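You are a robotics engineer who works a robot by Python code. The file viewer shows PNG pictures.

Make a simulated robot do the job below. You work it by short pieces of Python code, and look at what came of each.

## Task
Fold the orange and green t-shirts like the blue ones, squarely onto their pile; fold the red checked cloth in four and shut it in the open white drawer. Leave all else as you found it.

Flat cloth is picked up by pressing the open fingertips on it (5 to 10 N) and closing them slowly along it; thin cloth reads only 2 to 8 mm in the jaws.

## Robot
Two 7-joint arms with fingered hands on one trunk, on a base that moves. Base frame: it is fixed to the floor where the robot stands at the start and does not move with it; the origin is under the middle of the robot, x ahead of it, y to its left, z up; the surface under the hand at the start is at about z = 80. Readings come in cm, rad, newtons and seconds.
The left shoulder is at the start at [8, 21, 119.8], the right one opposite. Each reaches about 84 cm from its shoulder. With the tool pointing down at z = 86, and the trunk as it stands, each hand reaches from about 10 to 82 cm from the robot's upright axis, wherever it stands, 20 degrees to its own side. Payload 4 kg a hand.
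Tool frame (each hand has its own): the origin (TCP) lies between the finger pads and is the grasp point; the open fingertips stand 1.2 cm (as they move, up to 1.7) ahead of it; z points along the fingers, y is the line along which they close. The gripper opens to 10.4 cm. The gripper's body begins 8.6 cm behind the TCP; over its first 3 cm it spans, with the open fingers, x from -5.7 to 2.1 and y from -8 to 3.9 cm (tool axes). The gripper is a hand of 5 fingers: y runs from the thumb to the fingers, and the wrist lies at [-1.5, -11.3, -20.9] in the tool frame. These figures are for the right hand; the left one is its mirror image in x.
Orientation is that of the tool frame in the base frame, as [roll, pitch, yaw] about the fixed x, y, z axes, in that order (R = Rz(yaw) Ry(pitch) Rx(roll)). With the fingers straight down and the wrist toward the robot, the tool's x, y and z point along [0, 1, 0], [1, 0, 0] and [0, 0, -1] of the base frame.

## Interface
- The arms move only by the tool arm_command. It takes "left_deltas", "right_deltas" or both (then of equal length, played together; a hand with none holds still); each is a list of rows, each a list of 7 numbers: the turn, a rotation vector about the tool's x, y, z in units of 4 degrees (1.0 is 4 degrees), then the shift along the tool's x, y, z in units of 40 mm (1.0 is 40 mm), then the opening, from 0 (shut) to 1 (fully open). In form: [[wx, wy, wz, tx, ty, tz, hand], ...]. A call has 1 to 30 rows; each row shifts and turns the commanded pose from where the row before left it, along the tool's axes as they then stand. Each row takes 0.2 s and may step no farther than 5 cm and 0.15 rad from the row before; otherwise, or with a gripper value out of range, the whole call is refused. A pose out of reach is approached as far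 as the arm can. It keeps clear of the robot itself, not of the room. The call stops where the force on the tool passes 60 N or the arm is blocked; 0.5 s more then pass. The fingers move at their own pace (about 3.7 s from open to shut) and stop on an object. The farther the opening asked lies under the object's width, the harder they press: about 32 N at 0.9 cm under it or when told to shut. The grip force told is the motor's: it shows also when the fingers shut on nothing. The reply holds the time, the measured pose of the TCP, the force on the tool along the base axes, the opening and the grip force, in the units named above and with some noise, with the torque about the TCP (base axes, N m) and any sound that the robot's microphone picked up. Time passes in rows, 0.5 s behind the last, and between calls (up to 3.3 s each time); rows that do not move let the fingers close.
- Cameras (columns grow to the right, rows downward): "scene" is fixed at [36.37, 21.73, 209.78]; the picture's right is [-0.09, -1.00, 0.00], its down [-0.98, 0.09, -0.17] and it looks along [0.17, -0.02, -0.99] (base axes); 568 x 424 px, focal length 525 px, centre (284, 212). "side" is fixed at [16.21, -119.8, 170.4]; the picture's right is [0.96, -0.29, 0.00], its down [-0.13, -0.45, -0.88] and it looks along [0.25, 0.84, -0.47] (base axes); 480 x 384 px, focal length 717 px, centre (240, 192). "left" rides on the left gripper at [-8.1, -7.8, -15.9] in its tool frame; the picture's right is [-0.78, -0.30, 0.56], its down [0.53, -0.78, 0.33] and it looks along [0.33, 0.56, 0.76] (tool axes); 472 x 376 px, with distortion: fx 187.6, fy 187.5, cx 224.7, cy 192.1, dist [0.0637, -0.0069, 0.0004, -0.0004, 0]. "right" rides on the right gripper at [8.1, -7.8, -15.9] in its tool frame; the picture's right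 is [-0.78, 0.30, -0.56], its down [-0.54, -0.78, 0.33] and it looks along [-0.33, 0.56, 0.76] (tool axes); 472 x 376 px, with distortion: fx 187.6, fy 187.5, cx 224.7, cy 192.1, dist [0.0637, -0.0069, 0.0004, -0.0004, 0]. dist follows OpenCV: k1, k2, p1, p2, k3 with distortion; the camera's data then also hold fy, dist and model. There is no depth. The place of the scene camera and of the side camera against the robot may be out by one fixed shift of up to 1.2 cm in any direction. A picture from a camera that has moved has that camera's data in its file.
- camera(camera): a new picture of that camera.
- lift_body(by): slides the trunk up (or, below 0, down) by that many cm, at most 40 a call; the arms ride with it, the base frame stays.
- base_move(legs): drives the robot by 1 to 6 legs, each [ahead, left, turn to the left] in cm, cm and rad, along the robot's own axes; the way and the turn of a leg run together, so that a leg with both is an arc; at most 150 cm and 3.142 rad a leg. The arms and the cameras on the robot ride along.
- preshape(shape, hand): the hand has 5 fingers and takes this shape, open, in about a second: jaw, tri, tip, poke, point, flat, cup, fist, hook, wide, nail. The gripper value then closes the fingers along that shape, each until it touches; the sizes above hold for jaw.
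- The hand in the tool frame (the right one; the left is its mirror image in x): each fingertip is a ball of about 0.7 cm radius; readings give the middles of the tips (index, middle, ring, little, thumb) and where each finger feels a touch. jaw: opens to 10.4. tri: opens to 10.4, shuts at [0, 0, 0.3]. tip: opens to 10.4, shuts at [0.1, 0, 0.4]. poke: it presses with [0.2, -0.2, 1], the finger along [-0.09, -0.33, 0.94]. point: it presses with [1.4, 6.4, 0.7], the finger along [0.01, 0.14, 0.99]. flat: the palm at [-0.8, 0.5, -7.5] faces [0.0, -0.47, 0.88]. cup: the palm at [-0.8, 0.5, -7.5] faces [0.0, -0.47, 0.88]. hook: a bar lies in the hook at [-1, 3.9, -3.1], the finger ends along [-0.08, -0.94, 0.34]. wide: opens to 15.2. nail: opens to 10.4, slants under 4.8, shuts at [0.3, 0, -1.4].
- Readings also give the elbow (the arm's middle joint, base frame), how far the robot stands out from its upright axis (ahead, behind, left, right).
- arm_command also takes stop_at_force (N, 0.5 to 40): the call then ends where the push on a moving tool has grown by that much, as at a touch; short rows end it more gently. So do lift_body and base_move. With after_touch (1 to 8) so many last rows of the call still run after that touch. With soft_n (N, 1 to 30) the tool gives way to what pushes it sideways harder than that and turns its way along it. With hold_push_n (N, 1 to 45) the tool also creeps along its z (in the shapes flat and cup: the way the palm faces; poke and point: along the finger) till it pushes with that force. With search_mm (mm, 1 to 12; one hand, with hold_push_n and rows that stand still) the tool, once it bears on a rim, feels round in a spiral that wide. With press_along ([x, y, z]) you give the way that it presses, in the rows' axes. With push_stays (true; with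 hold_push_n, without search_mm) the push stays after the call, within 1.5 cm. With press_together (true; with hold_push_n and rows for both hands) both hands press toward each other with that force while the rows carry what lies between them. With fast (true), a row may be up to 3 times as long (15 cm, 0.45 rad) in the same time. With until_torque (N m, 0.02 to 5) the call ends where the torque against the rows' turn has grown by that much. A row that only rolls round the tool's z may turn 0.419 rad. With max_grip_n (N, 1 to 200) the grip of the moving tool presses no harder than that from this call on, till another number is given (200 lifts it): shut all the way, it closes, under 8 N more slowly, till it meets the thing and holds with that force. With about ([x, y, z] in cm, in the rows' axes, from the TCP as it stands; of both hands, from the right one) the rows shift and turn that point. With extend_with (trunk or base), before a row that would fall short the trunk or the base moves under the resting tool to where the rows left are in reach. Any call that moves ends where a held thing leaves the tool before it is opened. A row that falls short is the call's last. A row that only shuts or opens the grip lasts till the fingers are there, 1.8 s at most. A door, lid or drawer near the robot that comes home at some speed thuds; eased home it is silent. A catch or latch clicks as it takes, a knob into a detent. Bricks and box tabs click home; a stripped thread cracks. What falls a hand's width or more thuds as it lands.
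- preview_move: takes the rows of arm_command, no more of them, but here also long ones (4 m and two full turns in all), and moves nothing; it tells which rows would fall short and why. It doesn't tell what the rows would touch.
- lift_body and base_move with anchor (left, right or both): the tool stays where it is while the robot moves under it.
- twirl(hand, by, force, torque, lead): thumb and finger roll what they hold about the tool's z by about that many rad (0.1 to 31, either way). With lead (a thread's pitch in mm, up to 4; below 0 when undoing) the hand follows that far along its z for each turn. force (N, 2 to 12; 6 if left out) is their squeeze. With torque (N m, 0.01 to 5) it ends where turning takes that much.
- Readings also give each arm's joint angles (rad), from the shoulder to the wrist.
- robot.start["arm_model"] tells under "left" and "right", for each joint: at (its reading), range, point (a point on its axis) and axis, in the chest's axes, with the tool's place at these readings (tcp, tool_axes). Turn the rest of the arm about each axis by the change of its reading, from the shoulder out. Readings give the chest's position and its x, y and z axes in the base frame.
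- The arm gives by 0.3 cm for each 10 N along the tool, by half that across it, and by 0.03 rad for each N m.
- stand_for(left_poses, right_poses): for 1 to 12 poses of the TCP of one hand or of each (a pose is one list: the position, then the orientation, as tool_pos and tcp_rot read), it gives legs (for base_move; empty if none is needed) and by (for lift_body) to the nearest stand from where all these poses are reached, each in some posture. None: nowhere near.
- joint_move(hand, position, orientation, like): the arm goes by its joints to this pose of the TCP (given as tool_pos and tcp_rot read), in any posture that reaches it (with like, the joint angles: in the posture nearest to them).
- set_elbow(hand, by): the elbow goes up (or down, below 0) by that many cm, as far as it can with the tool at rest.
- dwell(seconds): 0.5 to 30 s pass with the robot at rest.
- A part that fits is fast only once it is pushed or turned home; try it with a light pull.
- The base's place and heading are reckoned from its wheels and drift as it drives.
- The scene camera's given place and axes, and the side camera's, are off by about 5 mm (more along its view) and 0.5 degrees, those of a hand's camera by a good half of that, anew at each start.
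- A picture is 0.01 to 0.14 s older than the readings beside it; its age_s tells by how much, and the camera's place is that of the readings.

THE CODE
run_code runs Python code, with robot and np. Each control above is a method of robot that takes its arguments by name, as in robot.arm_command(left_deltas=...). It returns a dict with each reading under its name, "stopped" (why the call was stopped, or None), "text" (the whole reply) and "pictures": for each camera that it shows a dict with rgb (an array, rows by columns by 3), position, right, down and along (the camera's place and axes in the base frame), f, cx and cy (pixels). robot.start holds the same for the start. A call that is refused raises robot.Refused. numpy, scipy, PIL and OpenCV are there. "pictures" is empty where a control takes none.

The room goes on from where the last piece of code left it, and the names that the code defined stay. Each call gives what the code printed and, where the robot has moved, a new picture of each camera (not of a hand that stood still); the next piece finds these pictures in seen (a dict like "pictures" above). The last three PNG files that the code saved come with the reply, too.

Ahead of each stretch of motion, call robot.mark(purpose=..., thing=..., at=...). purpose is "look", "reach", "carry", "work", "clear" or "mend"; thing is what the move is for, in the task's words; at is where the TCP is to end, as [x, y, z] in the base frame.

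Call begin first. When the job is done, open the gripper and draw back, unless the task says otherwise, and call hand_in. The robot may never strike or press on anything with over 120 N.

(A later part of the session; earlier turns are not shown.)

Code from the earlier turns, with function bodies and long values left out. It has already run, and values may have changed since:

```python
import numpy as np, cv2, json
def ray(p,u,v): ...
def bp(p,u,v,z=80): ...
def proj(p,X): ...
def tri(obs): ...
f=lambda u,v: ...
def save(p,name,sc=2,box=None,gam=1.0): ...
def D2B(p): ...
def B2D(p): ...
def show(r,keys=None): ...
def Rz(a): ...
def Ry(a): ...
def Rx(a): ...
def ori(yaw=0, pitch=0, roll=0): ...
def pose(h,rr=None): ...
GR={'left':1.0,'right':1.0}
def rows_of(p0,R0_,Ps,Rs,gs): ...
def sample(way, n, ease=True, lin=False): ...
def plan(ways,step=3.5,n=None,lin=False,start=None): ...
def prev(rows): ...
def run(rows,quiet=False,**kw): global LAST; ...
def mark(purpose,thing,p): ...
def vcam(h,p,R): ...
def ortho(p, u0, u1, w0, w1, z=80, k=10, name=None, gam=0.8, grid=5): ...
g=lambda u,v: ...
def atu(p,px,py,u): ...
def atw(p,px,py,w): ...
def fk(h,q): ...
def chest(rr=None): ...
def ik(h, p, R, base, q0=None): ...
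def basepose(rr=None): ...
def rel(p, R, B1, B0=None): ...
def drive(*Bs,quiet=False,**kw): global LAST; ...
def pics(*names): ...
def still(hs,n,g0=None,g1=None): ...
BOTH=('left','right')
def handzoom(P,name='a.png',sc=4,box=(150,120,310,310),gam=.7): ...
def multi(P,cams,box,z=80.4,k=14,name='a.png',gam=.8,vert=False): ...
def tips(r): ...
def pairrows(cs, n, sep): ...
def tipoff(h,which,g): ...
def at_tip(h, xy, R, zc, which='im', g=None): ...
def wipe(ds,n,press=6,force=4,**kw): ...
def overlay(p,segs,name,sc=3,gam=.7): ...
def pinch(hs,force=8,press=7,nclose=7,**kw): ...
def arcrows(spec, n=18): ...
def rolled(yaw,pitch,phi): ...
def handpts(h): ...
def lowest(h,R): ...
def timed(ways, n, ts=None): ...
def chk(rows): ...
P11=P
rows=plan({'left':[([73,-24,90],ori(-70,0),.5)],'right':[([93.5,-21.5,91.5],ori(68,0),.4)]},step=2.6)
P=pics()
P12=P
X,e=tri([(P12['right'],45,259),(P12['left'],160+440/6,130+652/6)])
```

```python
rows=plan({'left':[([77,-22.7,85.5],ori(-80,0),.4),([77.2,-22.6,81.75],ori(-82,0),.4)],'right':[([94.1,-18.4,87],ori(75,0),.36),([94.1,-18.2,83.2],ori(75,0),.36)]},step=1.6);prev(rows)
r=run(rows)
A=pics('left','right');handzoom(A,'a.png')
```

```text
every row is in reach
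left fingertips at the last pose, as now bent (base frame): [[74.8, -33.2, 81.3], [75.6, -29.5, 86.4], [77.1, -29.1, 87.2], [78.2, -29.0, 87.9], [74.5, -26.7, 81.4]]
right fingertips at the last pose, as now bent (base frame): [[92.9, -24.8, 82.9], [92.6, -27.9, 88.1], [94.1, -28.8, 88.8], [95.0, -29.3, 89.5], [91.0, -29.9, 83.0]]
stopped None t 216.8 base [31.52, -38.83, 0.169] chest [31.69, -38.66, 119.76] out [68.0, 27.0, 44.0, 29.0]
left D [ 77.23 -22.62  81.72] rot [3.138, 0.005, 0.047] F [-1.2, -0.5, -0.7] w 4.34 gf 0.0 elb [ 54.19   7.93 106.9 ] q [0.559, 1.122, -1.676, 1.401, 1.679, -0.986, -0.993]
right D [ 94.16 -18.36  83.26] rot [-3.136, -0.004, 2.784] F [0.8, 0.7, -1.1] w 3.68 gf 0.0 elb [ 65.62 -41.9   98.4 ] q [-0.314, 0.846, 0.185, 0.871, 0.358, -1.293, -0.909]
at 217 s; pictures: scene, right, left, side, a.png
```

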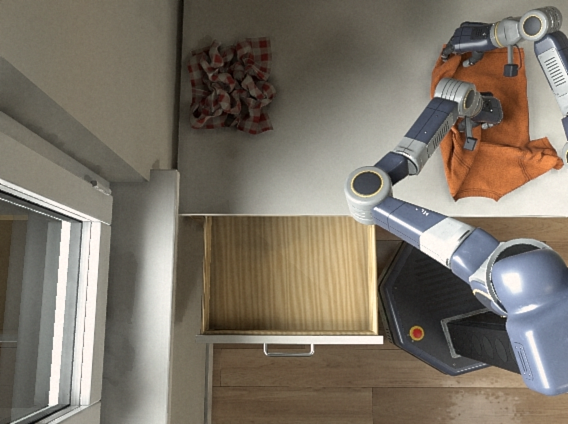

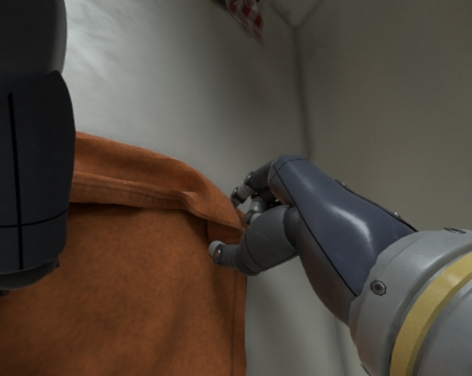

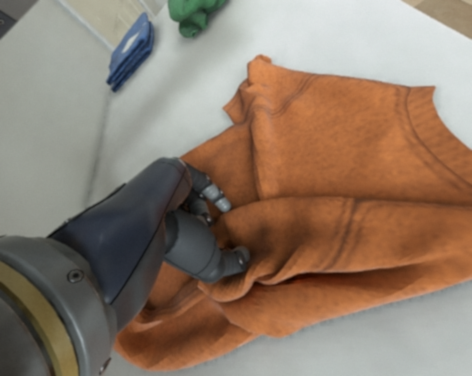

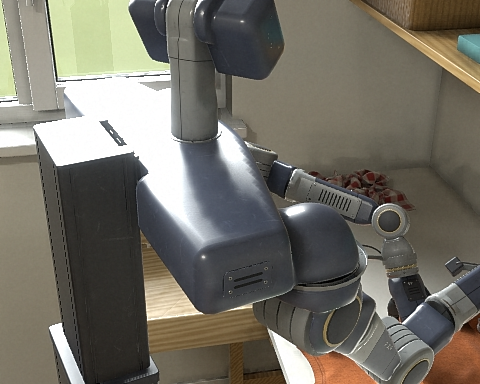

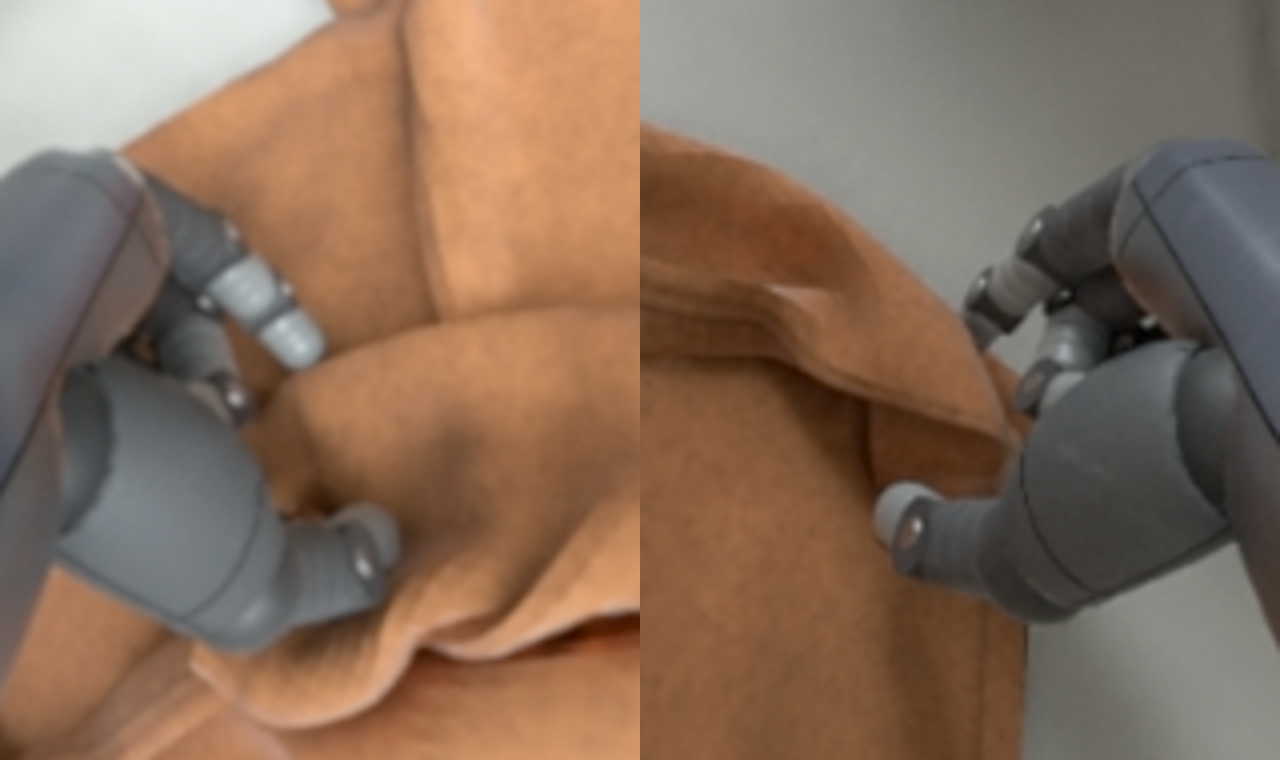

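```python
def closerows(hs,n=5,dz={}):
    out={}
    for h in hs:
        p,R=pose(h);t=R.T@np.array([0,0,dz.get(h,0.)])/4
        out[h]=[[0,0,0,*map(float,t if i==0 else 0*t),float(x)] for i,x in enumerate(np.linspace(GR[h],0,n+1)[1:])]+[[0]*7]*2
    return out
r=run(closerows(BOTH,7,{'left':-.2}));tips(r)
A=pics('left','right');handzoom(A,'a.png')
rows=timed({'left':[([75.5,-20,86.5],ori(-84,0))],'right':[([95.5,-16.5,85.3],ori(75,0))]},6)
r=run(rows);tips(r)
A=pics('left','right');handzoom(A,'b.png',sc=3,box=(110,100,350,350))
```

```text
stopped None t 220.0 base [31.52, -38.83, 0.169] chest [31.68, -38.66, 119.76] out [68.0, 27.0, 44.0, 29.0]
left D [ 77.2  -22.57  81.52] rot [3.138, 0.005, 0.049] F [-0.3, -1.1, 0.7] w 0.83 gf 10.4 elb [ 54.09   7.92 106.8 ] q [0.56, 1.117, -1.677, 1.4, 1.677, -0.984, -0.997]
right D [ 94.15 -18.36  83.26] rot [-3.136, -0.002, 2.784] F [0.8, 0.7, -1.1] w 0.81 gf 10.1 elb [ 65.62 -41.9   98.4 ] q [-0.314, 0.846, 0.185, 0.871, 0.358, -1.293, -0.909]
['left_fingertips: [[-0.21, 0.84, 0.27], [0.81, -0.34, -5.75], [2.49, -0.46, -6.51], [3.74, -0.49, -7.01], [-0.09, -0.72, 0.22]]', 'right_fingertips: [[0.24, 0.51, 0.31], [-0.78, -0.22, -5.81], [-2.65, -0.37, -6.6], [-3.71, -0.58, -7.06], [0.14, -0.94, 0.21]]']
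stopped None t 222.4 base [31.52, -38.83, 0.169] chest [31.69, -38.64, 119.8] out [70.0, 27.0, 47.0, 29.0]
left D [ 75.54 -19.98  86.52] rot [3.14, -0.004, 0.002] F [0.1, -0.8, -0.3] w 0.83 gf 9.7 elb [ 52.35  10.37 109.2 ] q [0.663, 1.206, -1.639, 1.527, 1.737, -1.089, -1.002]
right D [ 95.48 -16.42  85.28] rot [3.138, 0.003, 2.784] F [0.6, -0.1, -1.6] w 0.81 gf 9.9 elb [ 67.03 -40.86 100.4 ] q [-0.321, 0.934, 0.176, 0.778, 0.349, -1.271, -0.894]
['left_fingertips: [[-0.21, 0.84, 0.27], [0.81, -0.34, -5.75], [2.55, -0.52, -6.65], [3.74, -0.49, -7.01], [-0.09, -0.72, 0.22]]', 'right_fingertips: [[0.24, 0.51, 0.31], [-0.78, -0.22, -5.81], [-2.65, -0.37, -6.6], [-3.71, -0.58, -7.06], [0.14, -0.94, 0.21]]']
at 222 s; pictures: scene, right, left, side, a.png, b.png
```

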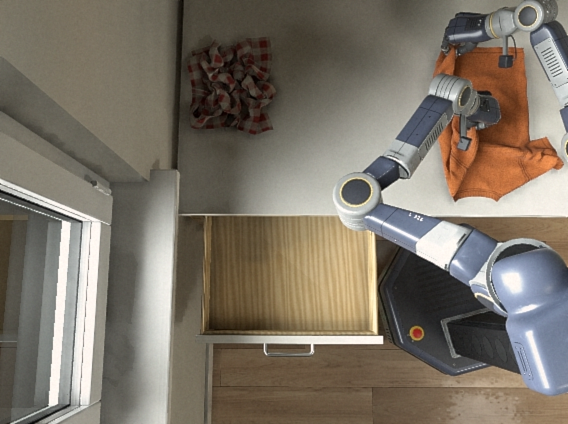

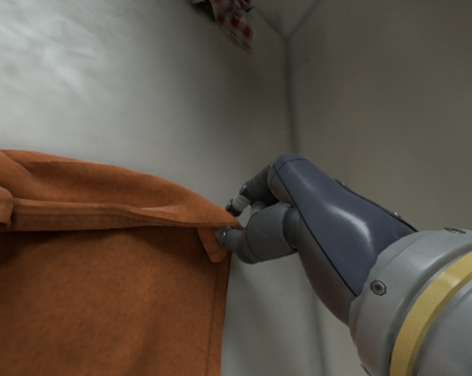

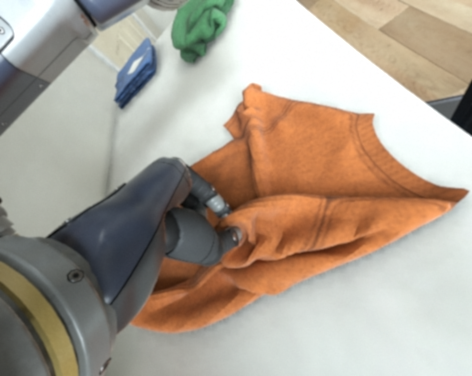

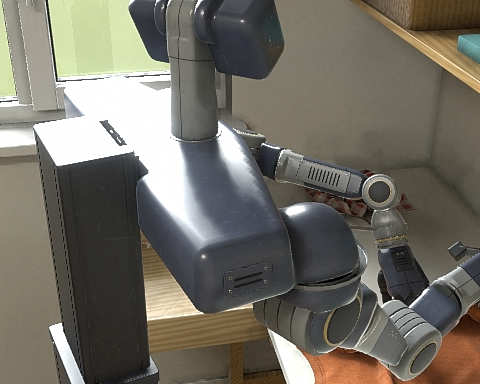

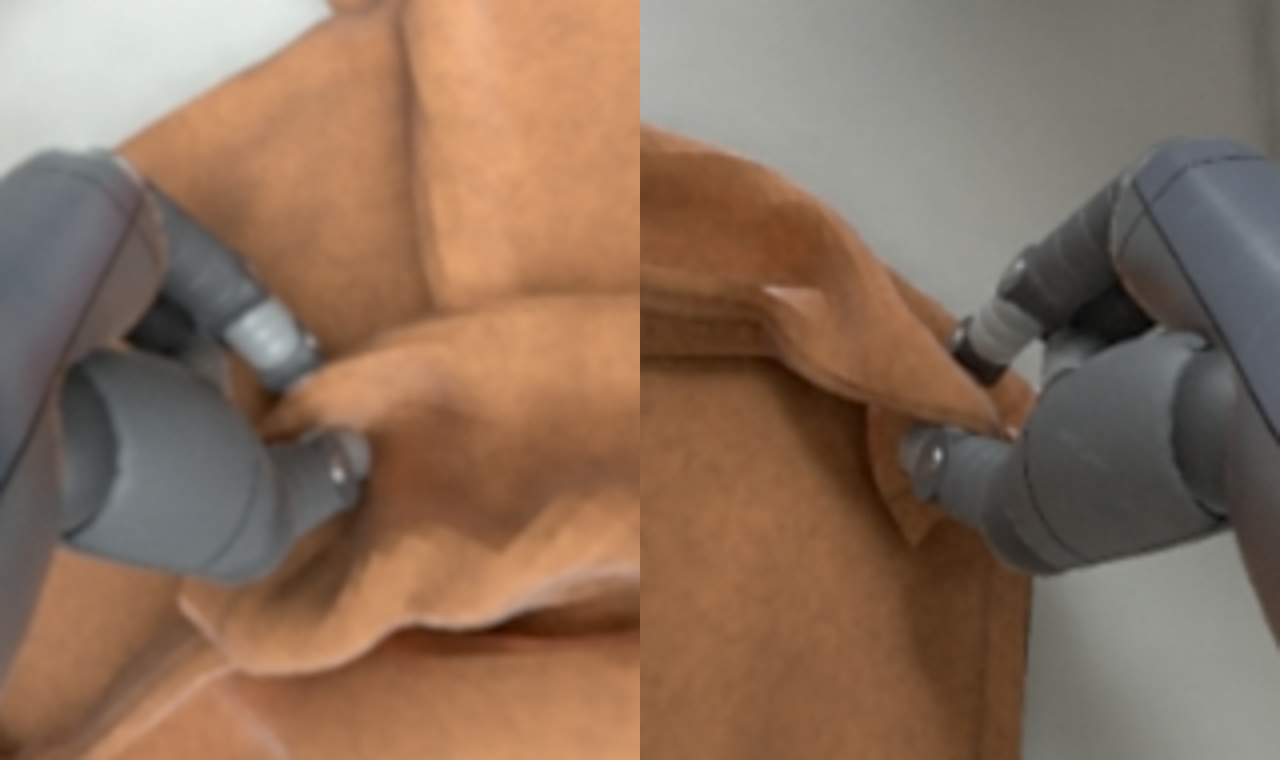

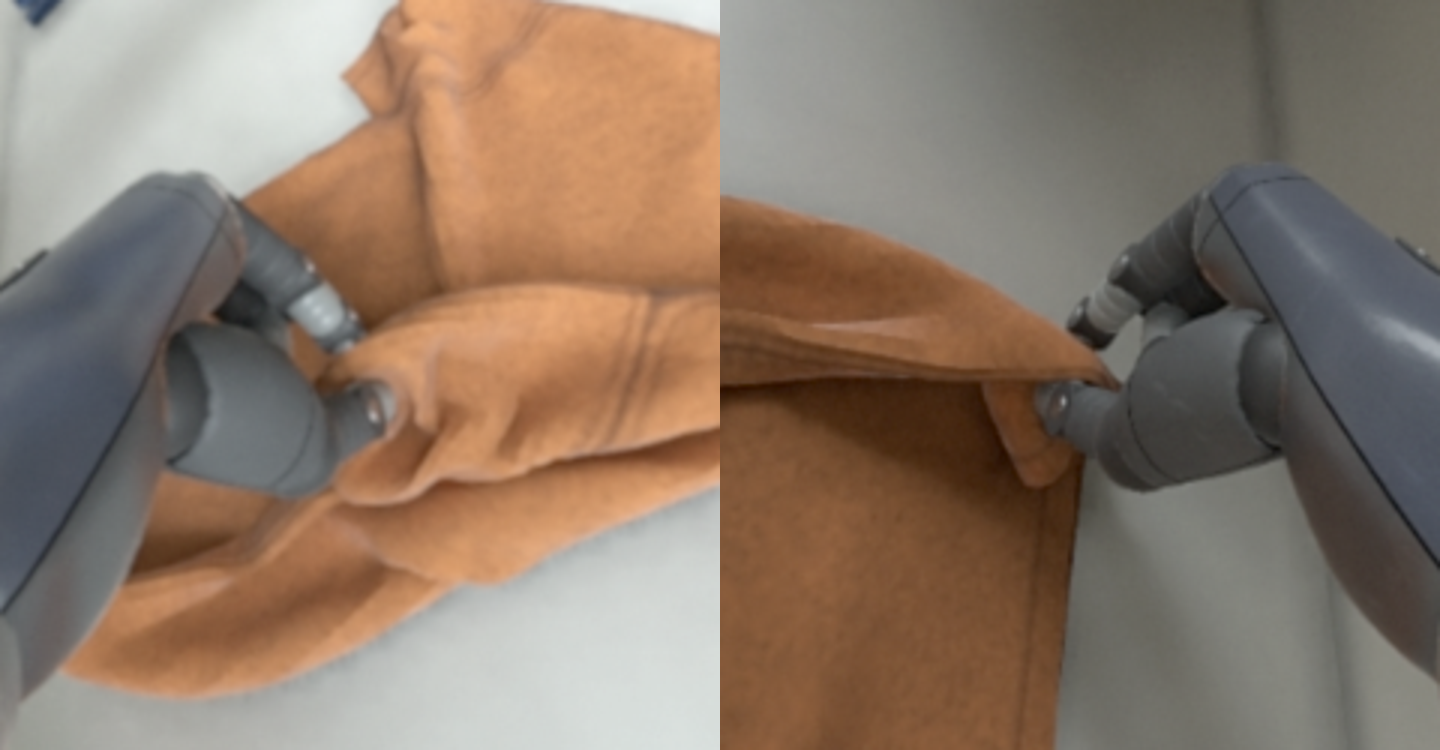

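```python
rows=timed({'left':[([72,-15.5,92],ori(-86,0)),([68.8,-11,95],ori(-88,0))],'right':[([96,-13.5,86.3],ori(78,0)),([96,-10.5,86],ori(80,0))]},12)
prev(rows);mark('mend','orange t-shirt',[68.8,-11,95])
r=run(rows);tips(r)
P=pics();multi(P,['left','right','scene'],(54,106,-42,-4),z=81,k=14,name='a.png')
```

```text
every row is in reach
left fingertips at the last pose, as now bent (base frame): [[67.1, -18.5, 94.8], [68.2, -17.5, 100.9], [69.9, -17.4, 101.7], [71.1, -17.5, 102.1], [67.3, -17.0, 94.9]]
right fingertips at the last pose, as now bent (base frame): [[94.5, -19.1, 85.7], [95.3, -20.1, 91.8], [97.0, -20.8, 92.6], [98.0, -21.3, 93.0], [94.2, -20.6, 85.8]]
stopped None t 226.0 base [31.52, -38.83, 0.169] chest [31.67, -38.59, 119.87] out [72.0, 27.0, 54.0, 29.0]
left D [ 68.75 -11.18  95.07] rot [-3.136, 0.003, -0.058] F [-0.1, -1.0, -0.8] w 0.83 gf 10.0 elb [ 43.94  15.28 113.2 ] q [1.005, 1.349, -1.524, 1.758, 1.925, -1.347, -1.098]
right D [ 95.99 -10.54  85.98] rot [3.14, -0.005, 2.862] F [-1.0, 0.7, -0.4] w 0.81 gf 9.7 elb [ 69.66 -38.   106.1 ] q [-0.358, 1.159, 0.164, 0.384, 0.368, -1.122, -0.955]
['left_fingertips: [[-0.21, 0.84, 0.27], [0.81, -0.34, -5.75], [2.55, -0.52, -6.65], [3.74, -0.49, -7.01], [-0.09, -0.72, 0.22]]', 'right_fingertips: [[0.24, 0.51, 0.31], [-0.78, -0.22, -5.81], [-2.65, -0.37, -6.6], [-3.71, -0.58, -7.06], [0.14, -0.94, 0.21]]']
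at 226 s; pictures: scene, right, left, side, a.png
```

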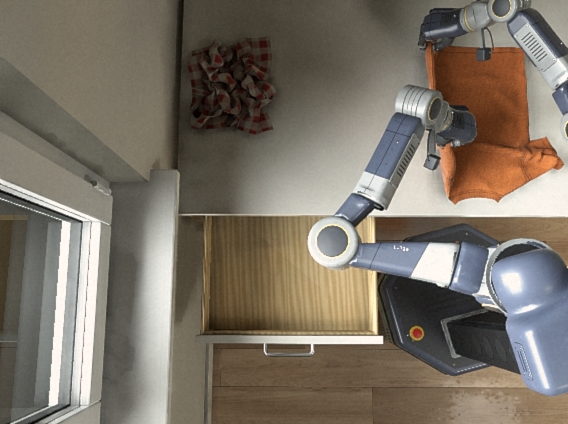

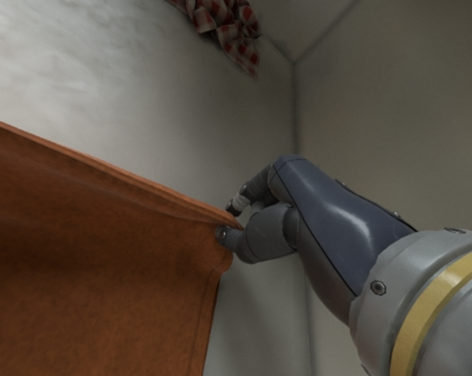

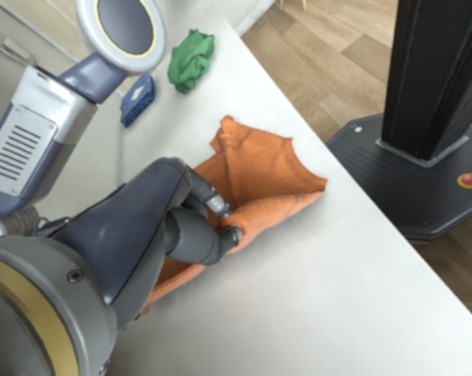

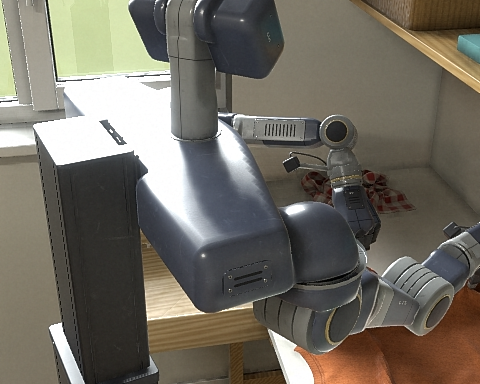

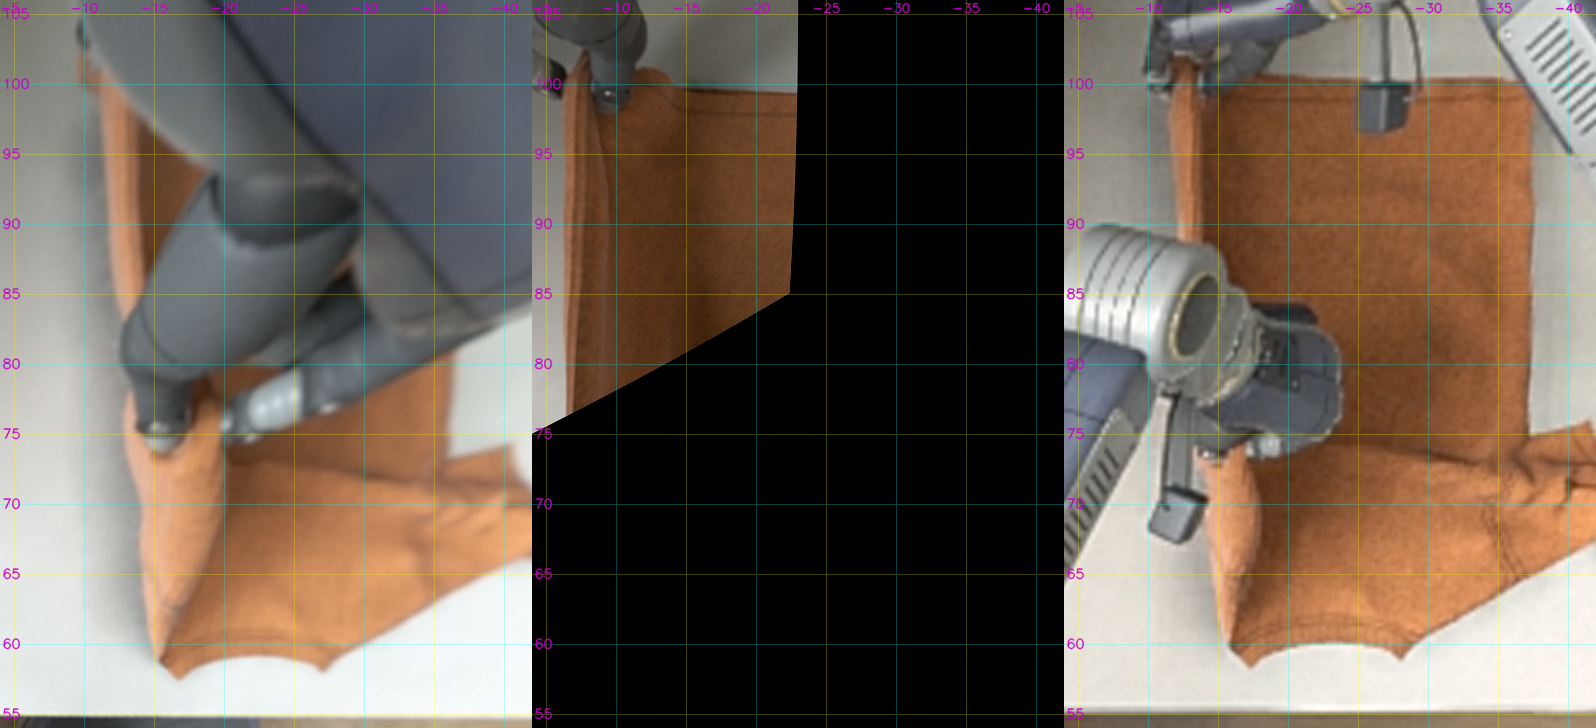

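```python
rows=timed({'left':[([68,-15.5,93.3],ori(-95,0)),([67.8,-22.5,89],ori(-108,0)),([67.8,-27,82.5],ori(-120,0))],
            'right':[([96,-12.8,85.8],ori(80,10)),([96,-15.3,84.5],ori(80,23)),([96,-16.8,82.3],ori(80,35))]},16)
chk(rows);prev(rows);mark('work','orange t-shirt',[67.8,-27,82.5])
r=run(rows);tips(r)
P=pics();multi(P,['left','right','scene'],(54,106,-42,-4),z=81,k=14,name='a.png')
```

```text
left 16 max rot 0.045378560551852576 max step 1.8076853250452338
right 16 max rot 0.04537856055185259 max step 0.6085494545376897
every row is in reach
left fingertips at the last pose, as now bent (base frame): [[64.3, -33.9, 82.2], [65.7, -33.6, 88.3], [67.2, -34.4, 89.1], [68.2, -35.1, 89.5], [65.2, -32.7, 82.3]]
right fingertips at the last pose, as now bent (base frame): [[94.0, -25.3, 82.5], [93.8, -29.5, 87.0], [95.4, -30.6, 87.6], [96.4, -31.2, 87.8], [93.7, -26.5, 81.7]]
stopped None t 230.4 base [31.52, -38.83, 0.169] chest [31.67, -38.69, 119.8] out [68.0, 27.0, 41.0, 29.0]
left D [ 67.83 -26.99  82.57] rot [3.14, -0.002, -0.623] F [-0.1, -0.3, 0.1] w 0.83 gf 9.8 elb [ 56.6    5.85 107.2 ] q [0.44, 1.129, -1.705, 1.508, 1.772, -1.246, -1.388]
right D [ 96.08 -16.86  82.4 ] rot [2.533, 0.001, 2.879] F [-1.6, -0.5, 0.4] w 0.81 gf 9.5 elb [ 64.38 -43.63  96.7 ] q [-0.244, 0.75, 0.478, 0.691, 0.979, -1.164, -1.637]
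['left_fingertips: [[-0.21, 0.84, 0.27], [0.81, -0.34, -5.75], [2.55, -0.52, -6.65], [3.74, -0.49, -7.01], [-0.09, -0.72, 0.22]]', 'right_fingertips: [[0.24, 0.51, 0.31], [-0.78, -0.22, -5.81], [-2.65, -0.37, -6.6], [-3.71, -0.58, -7.06], [0.15, -0.8, 0.2]]']
at 230 s; pictures: scene, right, left, side, a.png
```

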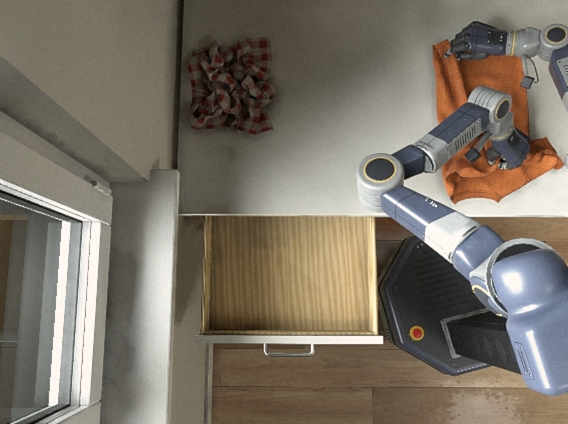

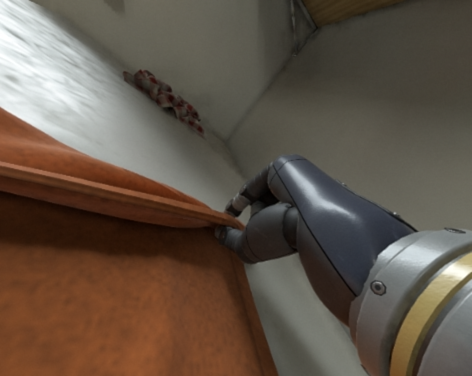

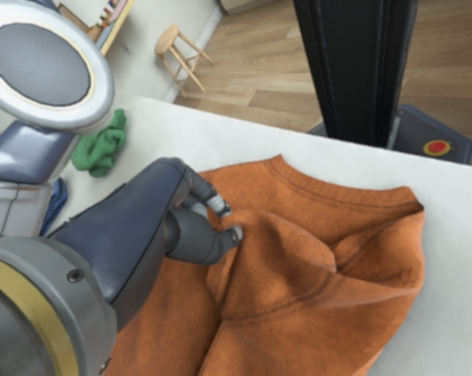

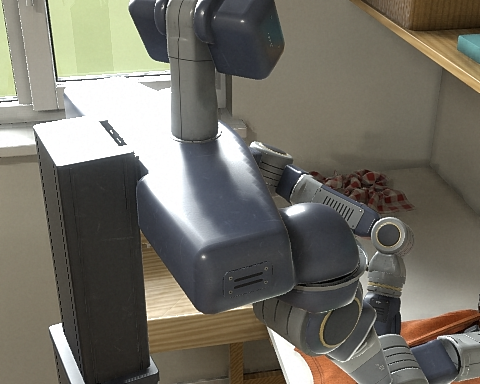

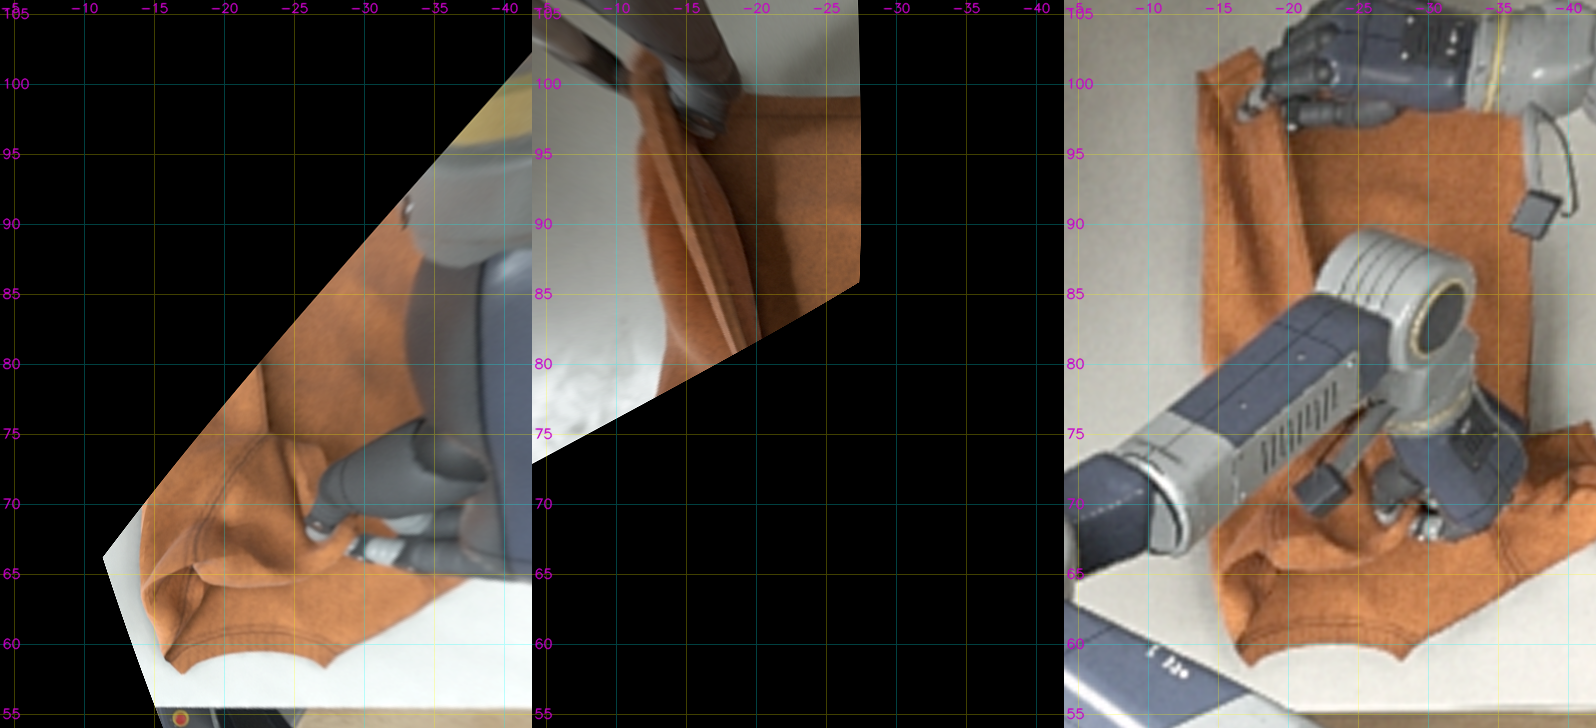

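```python
mark('clear','orange t-shirt',[93,-37,90])
r=run(still(BOTH,2,0,.2),quiet=True)
pl,Rl=pose('left');pr,Rr=pose('right')
rows=timed({'left':[(pl+[0,0,3.5],Rl,.25),([66,-31,90],ori(-100,0),.3),([65,-35,91],ori(-85,0),.3)],
            'right':[(pr+[0,-3,1.3],Rr,.22),([96,-28,89],ori(78,15),.3),([95,-37,90],ori(72,2),.3)]},14,ts=[.25,.62,1])
chk(rows);prev(rows);r=run(rows)
P=pics();multi(P,['left','right','scene'],(54,106,-50,-10),z=81,k=13,name='a.png');save(P['left'],'b.png',5,(180,100,400,376),gam=.8)
```

```text
left 14 max rot 0.07328164960738395 max step 1.4843178867497389
right 14 max rot 0.07264565415518136 max step 2.299995978800434
every row is in reach
left fingertips at the last pose, as now bent (base frame): [[61.3, -42.9, 90.6], [62.2, -40.7, 95.8], [63.8, -40.4, 96.6], [65.0, -40.3, 97.2], [61.3, -39.2, 90.7]]
right fingertips at the last pose, as now bent (base frame): [[91.6, -44.3, 89.6], [91.5, -46.8, 94.7], [92.8, -47.7, 95.4], [93.8, -48.3, 96.2], [90.2, -47.6, 89.6]]
stopped None t 235.0 base [31.52, -38.83, 0.169] chest [31.67, -38.76, 119.84] out [64.0, 27.0, 39.0, 33.0]
left D [ 65.03 -35.07  91.05] rot [-3.136, -0.004, -0.007] F [-0.5, -1.0, -0.8] w 3.2 gf 0.1 elb [ 59.04   5.58 111.7 ] q [0.377, 1.288, -1.686, 1.929, 1.391, -0.937, -0.22]
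right D [ 94.88 -37.06  89.96] rot [3.103, 0.0, 2.728] F [-0.3, 1.4, -0.9] w 2.63 gf 0.1 elb [ 65.79 -47.81  96.3 ] q [-0.028, 0.733, 0.304, 1.304, 0.438, -1.731, -1.084]
at 235 s; pictures: scene, right, left, side, a.png, b.png
```

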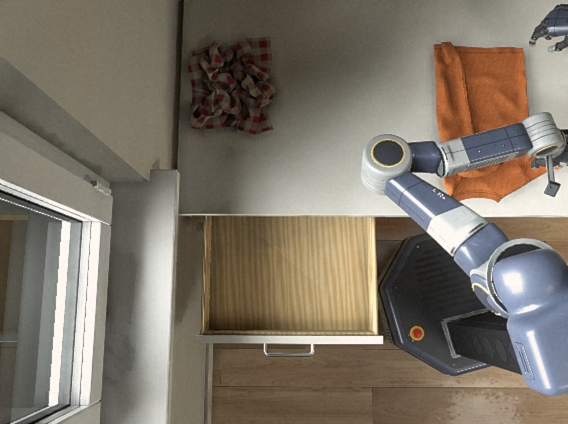

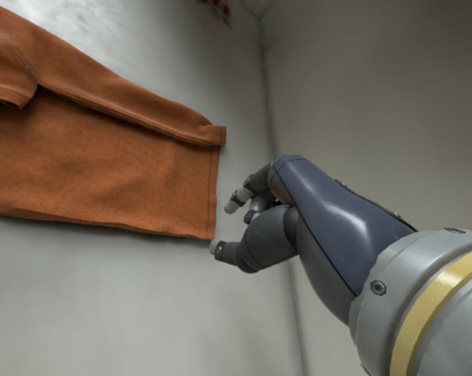

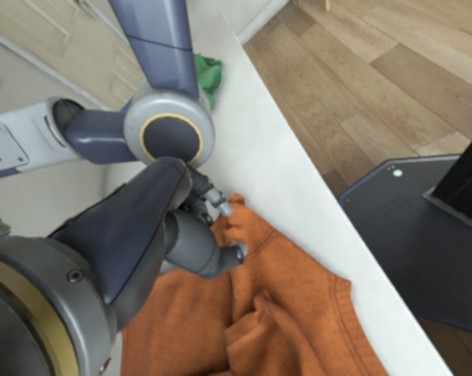

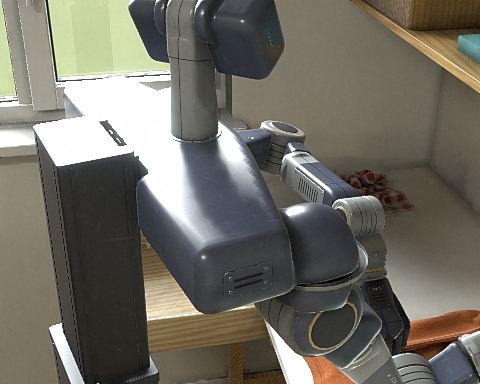

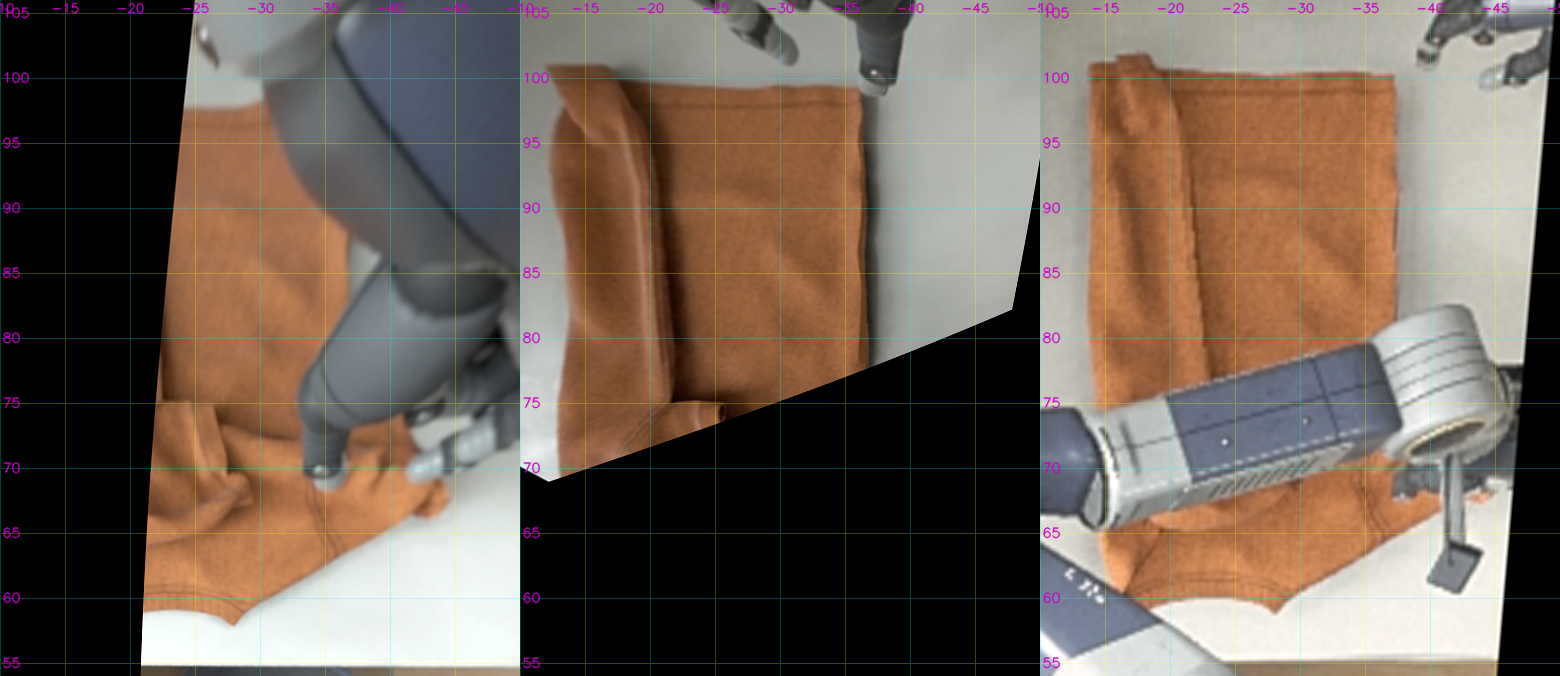

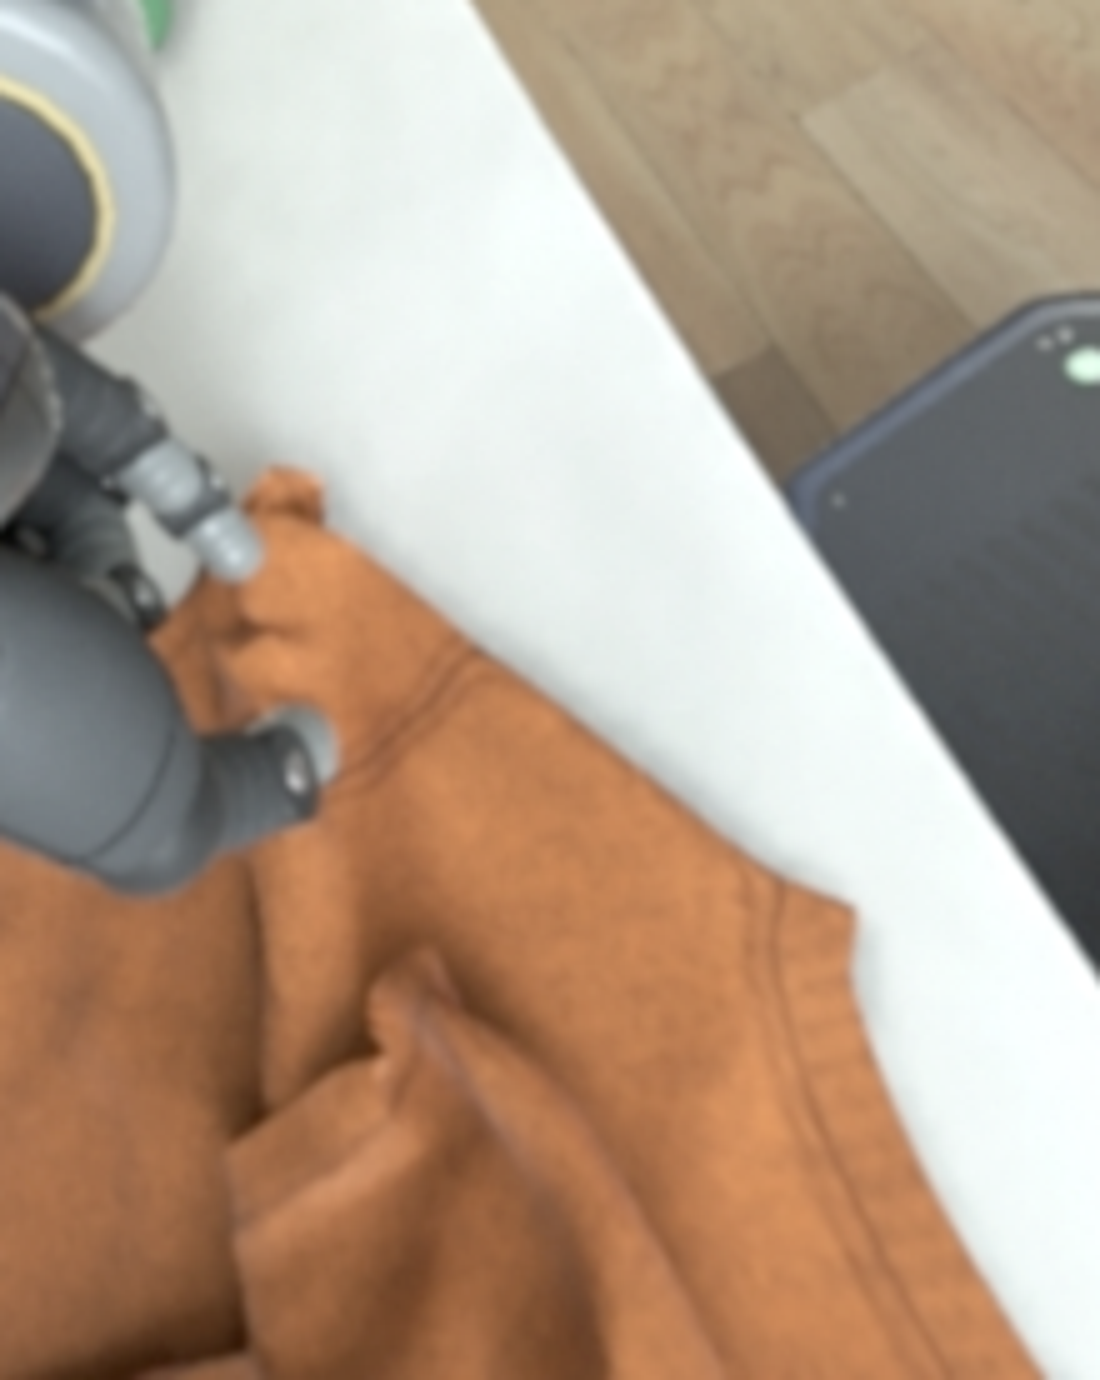

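```python
mark('reach','orange t-shirt',[95.5,-35,88])
r=drive((35,-19,-15))
pl,Rl=pose('left');pr,Rr=pose('right')
rows=timed({'left':[([76,-24,92],ori(-85,0),.3),([94.5,-33.5,87.5],ori(-75,1),.3)],'right':[([76,-53,92],ori(60,0),.3),([66.5,-44.5,87.5],ori(78,1),.32)]},16)
chk(rows);prev(rows)
```

```text
stopped None t 237.0 base [33.15, -22.05, -0.351] chest [33.17, -22.42, 119.84] out [64.0, 27.0, 39.0, 34.0]
left D [ 61.21 -33.54  91.01] rot [-3.142, -0.002, -0.531] F [-0.7, -0.4, 0.2] w 3.2 gf 0.0 elb [ 76.29   4.83 111.6 ] q [0.384, 1.283, -1.688, 1.93, 1.393, -0.932, -0.229]
right D [ 86.12 -50.22  89.97] rot [3.103, 0.0, 2.206] F [1.2, 0.9, -0.2] w 2.63 gf 0.0 elb [ 55.57 -44.98  96.3 ] q [-0.028, 0.735, 0.304, 1.302, 0.44, -1.731, -1.084]
base D [ 35.11 -18.77 -14.61]
left 16 max rot 0.06963702110190648 max step 3.5650161577794224
right 16 max rot 0.0424438901192831 max step 2.3563553610872754
every row is in reach
left fingertips at the last pose, as now bent (base frame): [[91.2, -44.4, 87.1], [91.5, -41.7, 92.3], [93.2, -41.1, 93.1], [94.3, -40.8, 93.7], [90.5, -40.0, 87.2]]
right fingertips at the last pose, as now bent (base frame): [[62.6, -48.4, 87.1], [62.7, -51.3, 92.2], [64.1, -52.1, 93.0], [65.2, -52.5, 93.7], [61.4, -52.8, 87.2]]
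at 237 s; pictures: scene, right, left, side
```

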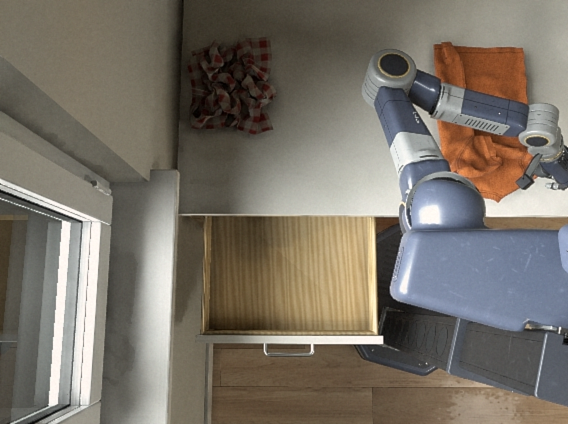

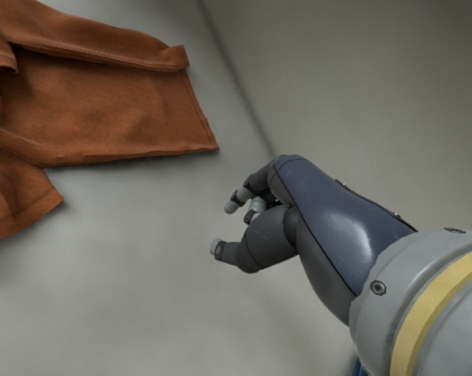

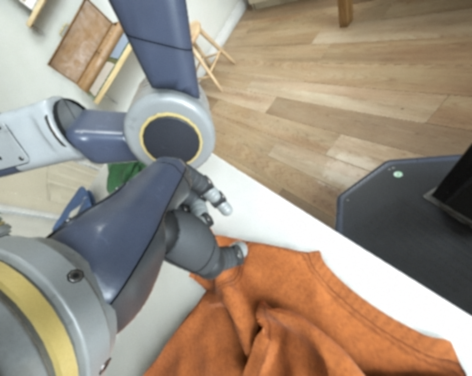

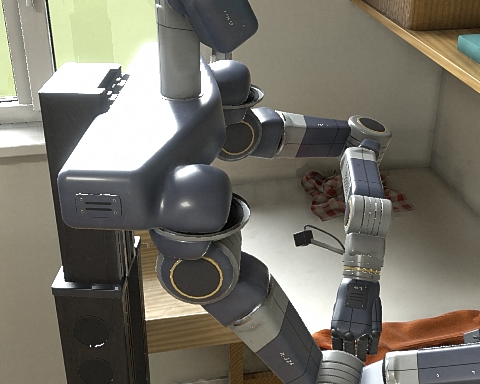

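```python
r=run(rows)
P=pics();multi(P,['left','right'],(56,106,-50,-18),z=81,k=18,name='a.png');handzoom(P,'b.png',sc=3,box=(110,100,350,350))
```

```text
stopped None t 240.6 base [33.15, -22.05, -0.351] chest [33.18, -22.35, 119.87] out [68.0, 27.0, 39.0, 34.0]
left D [ 94.44 -33.45  87.49] rot [3.124, 0.005, 0.166] F [-1.5, -0.3, -2.0] w 3.2 gf 0.1 elb [ 76.41   3.54 111.  ] q [0.337, 1.276, -1.51, 1.004, 1.595, -0.859, -0.506]
right D [ 66.47 -44.39  87.57] rot [3.121, 0.002, 2.838] F [1.3, -0.1, 0.0] w 2.85 gf 0.1 elb [ 41.09 -50.09  91.4 ] q [0.768, 0.375, -0.656, 1.82, 1.016, -2.016, -1.264]
at 241 s; pictures: scene, right, left, side, a.png, b.png
```

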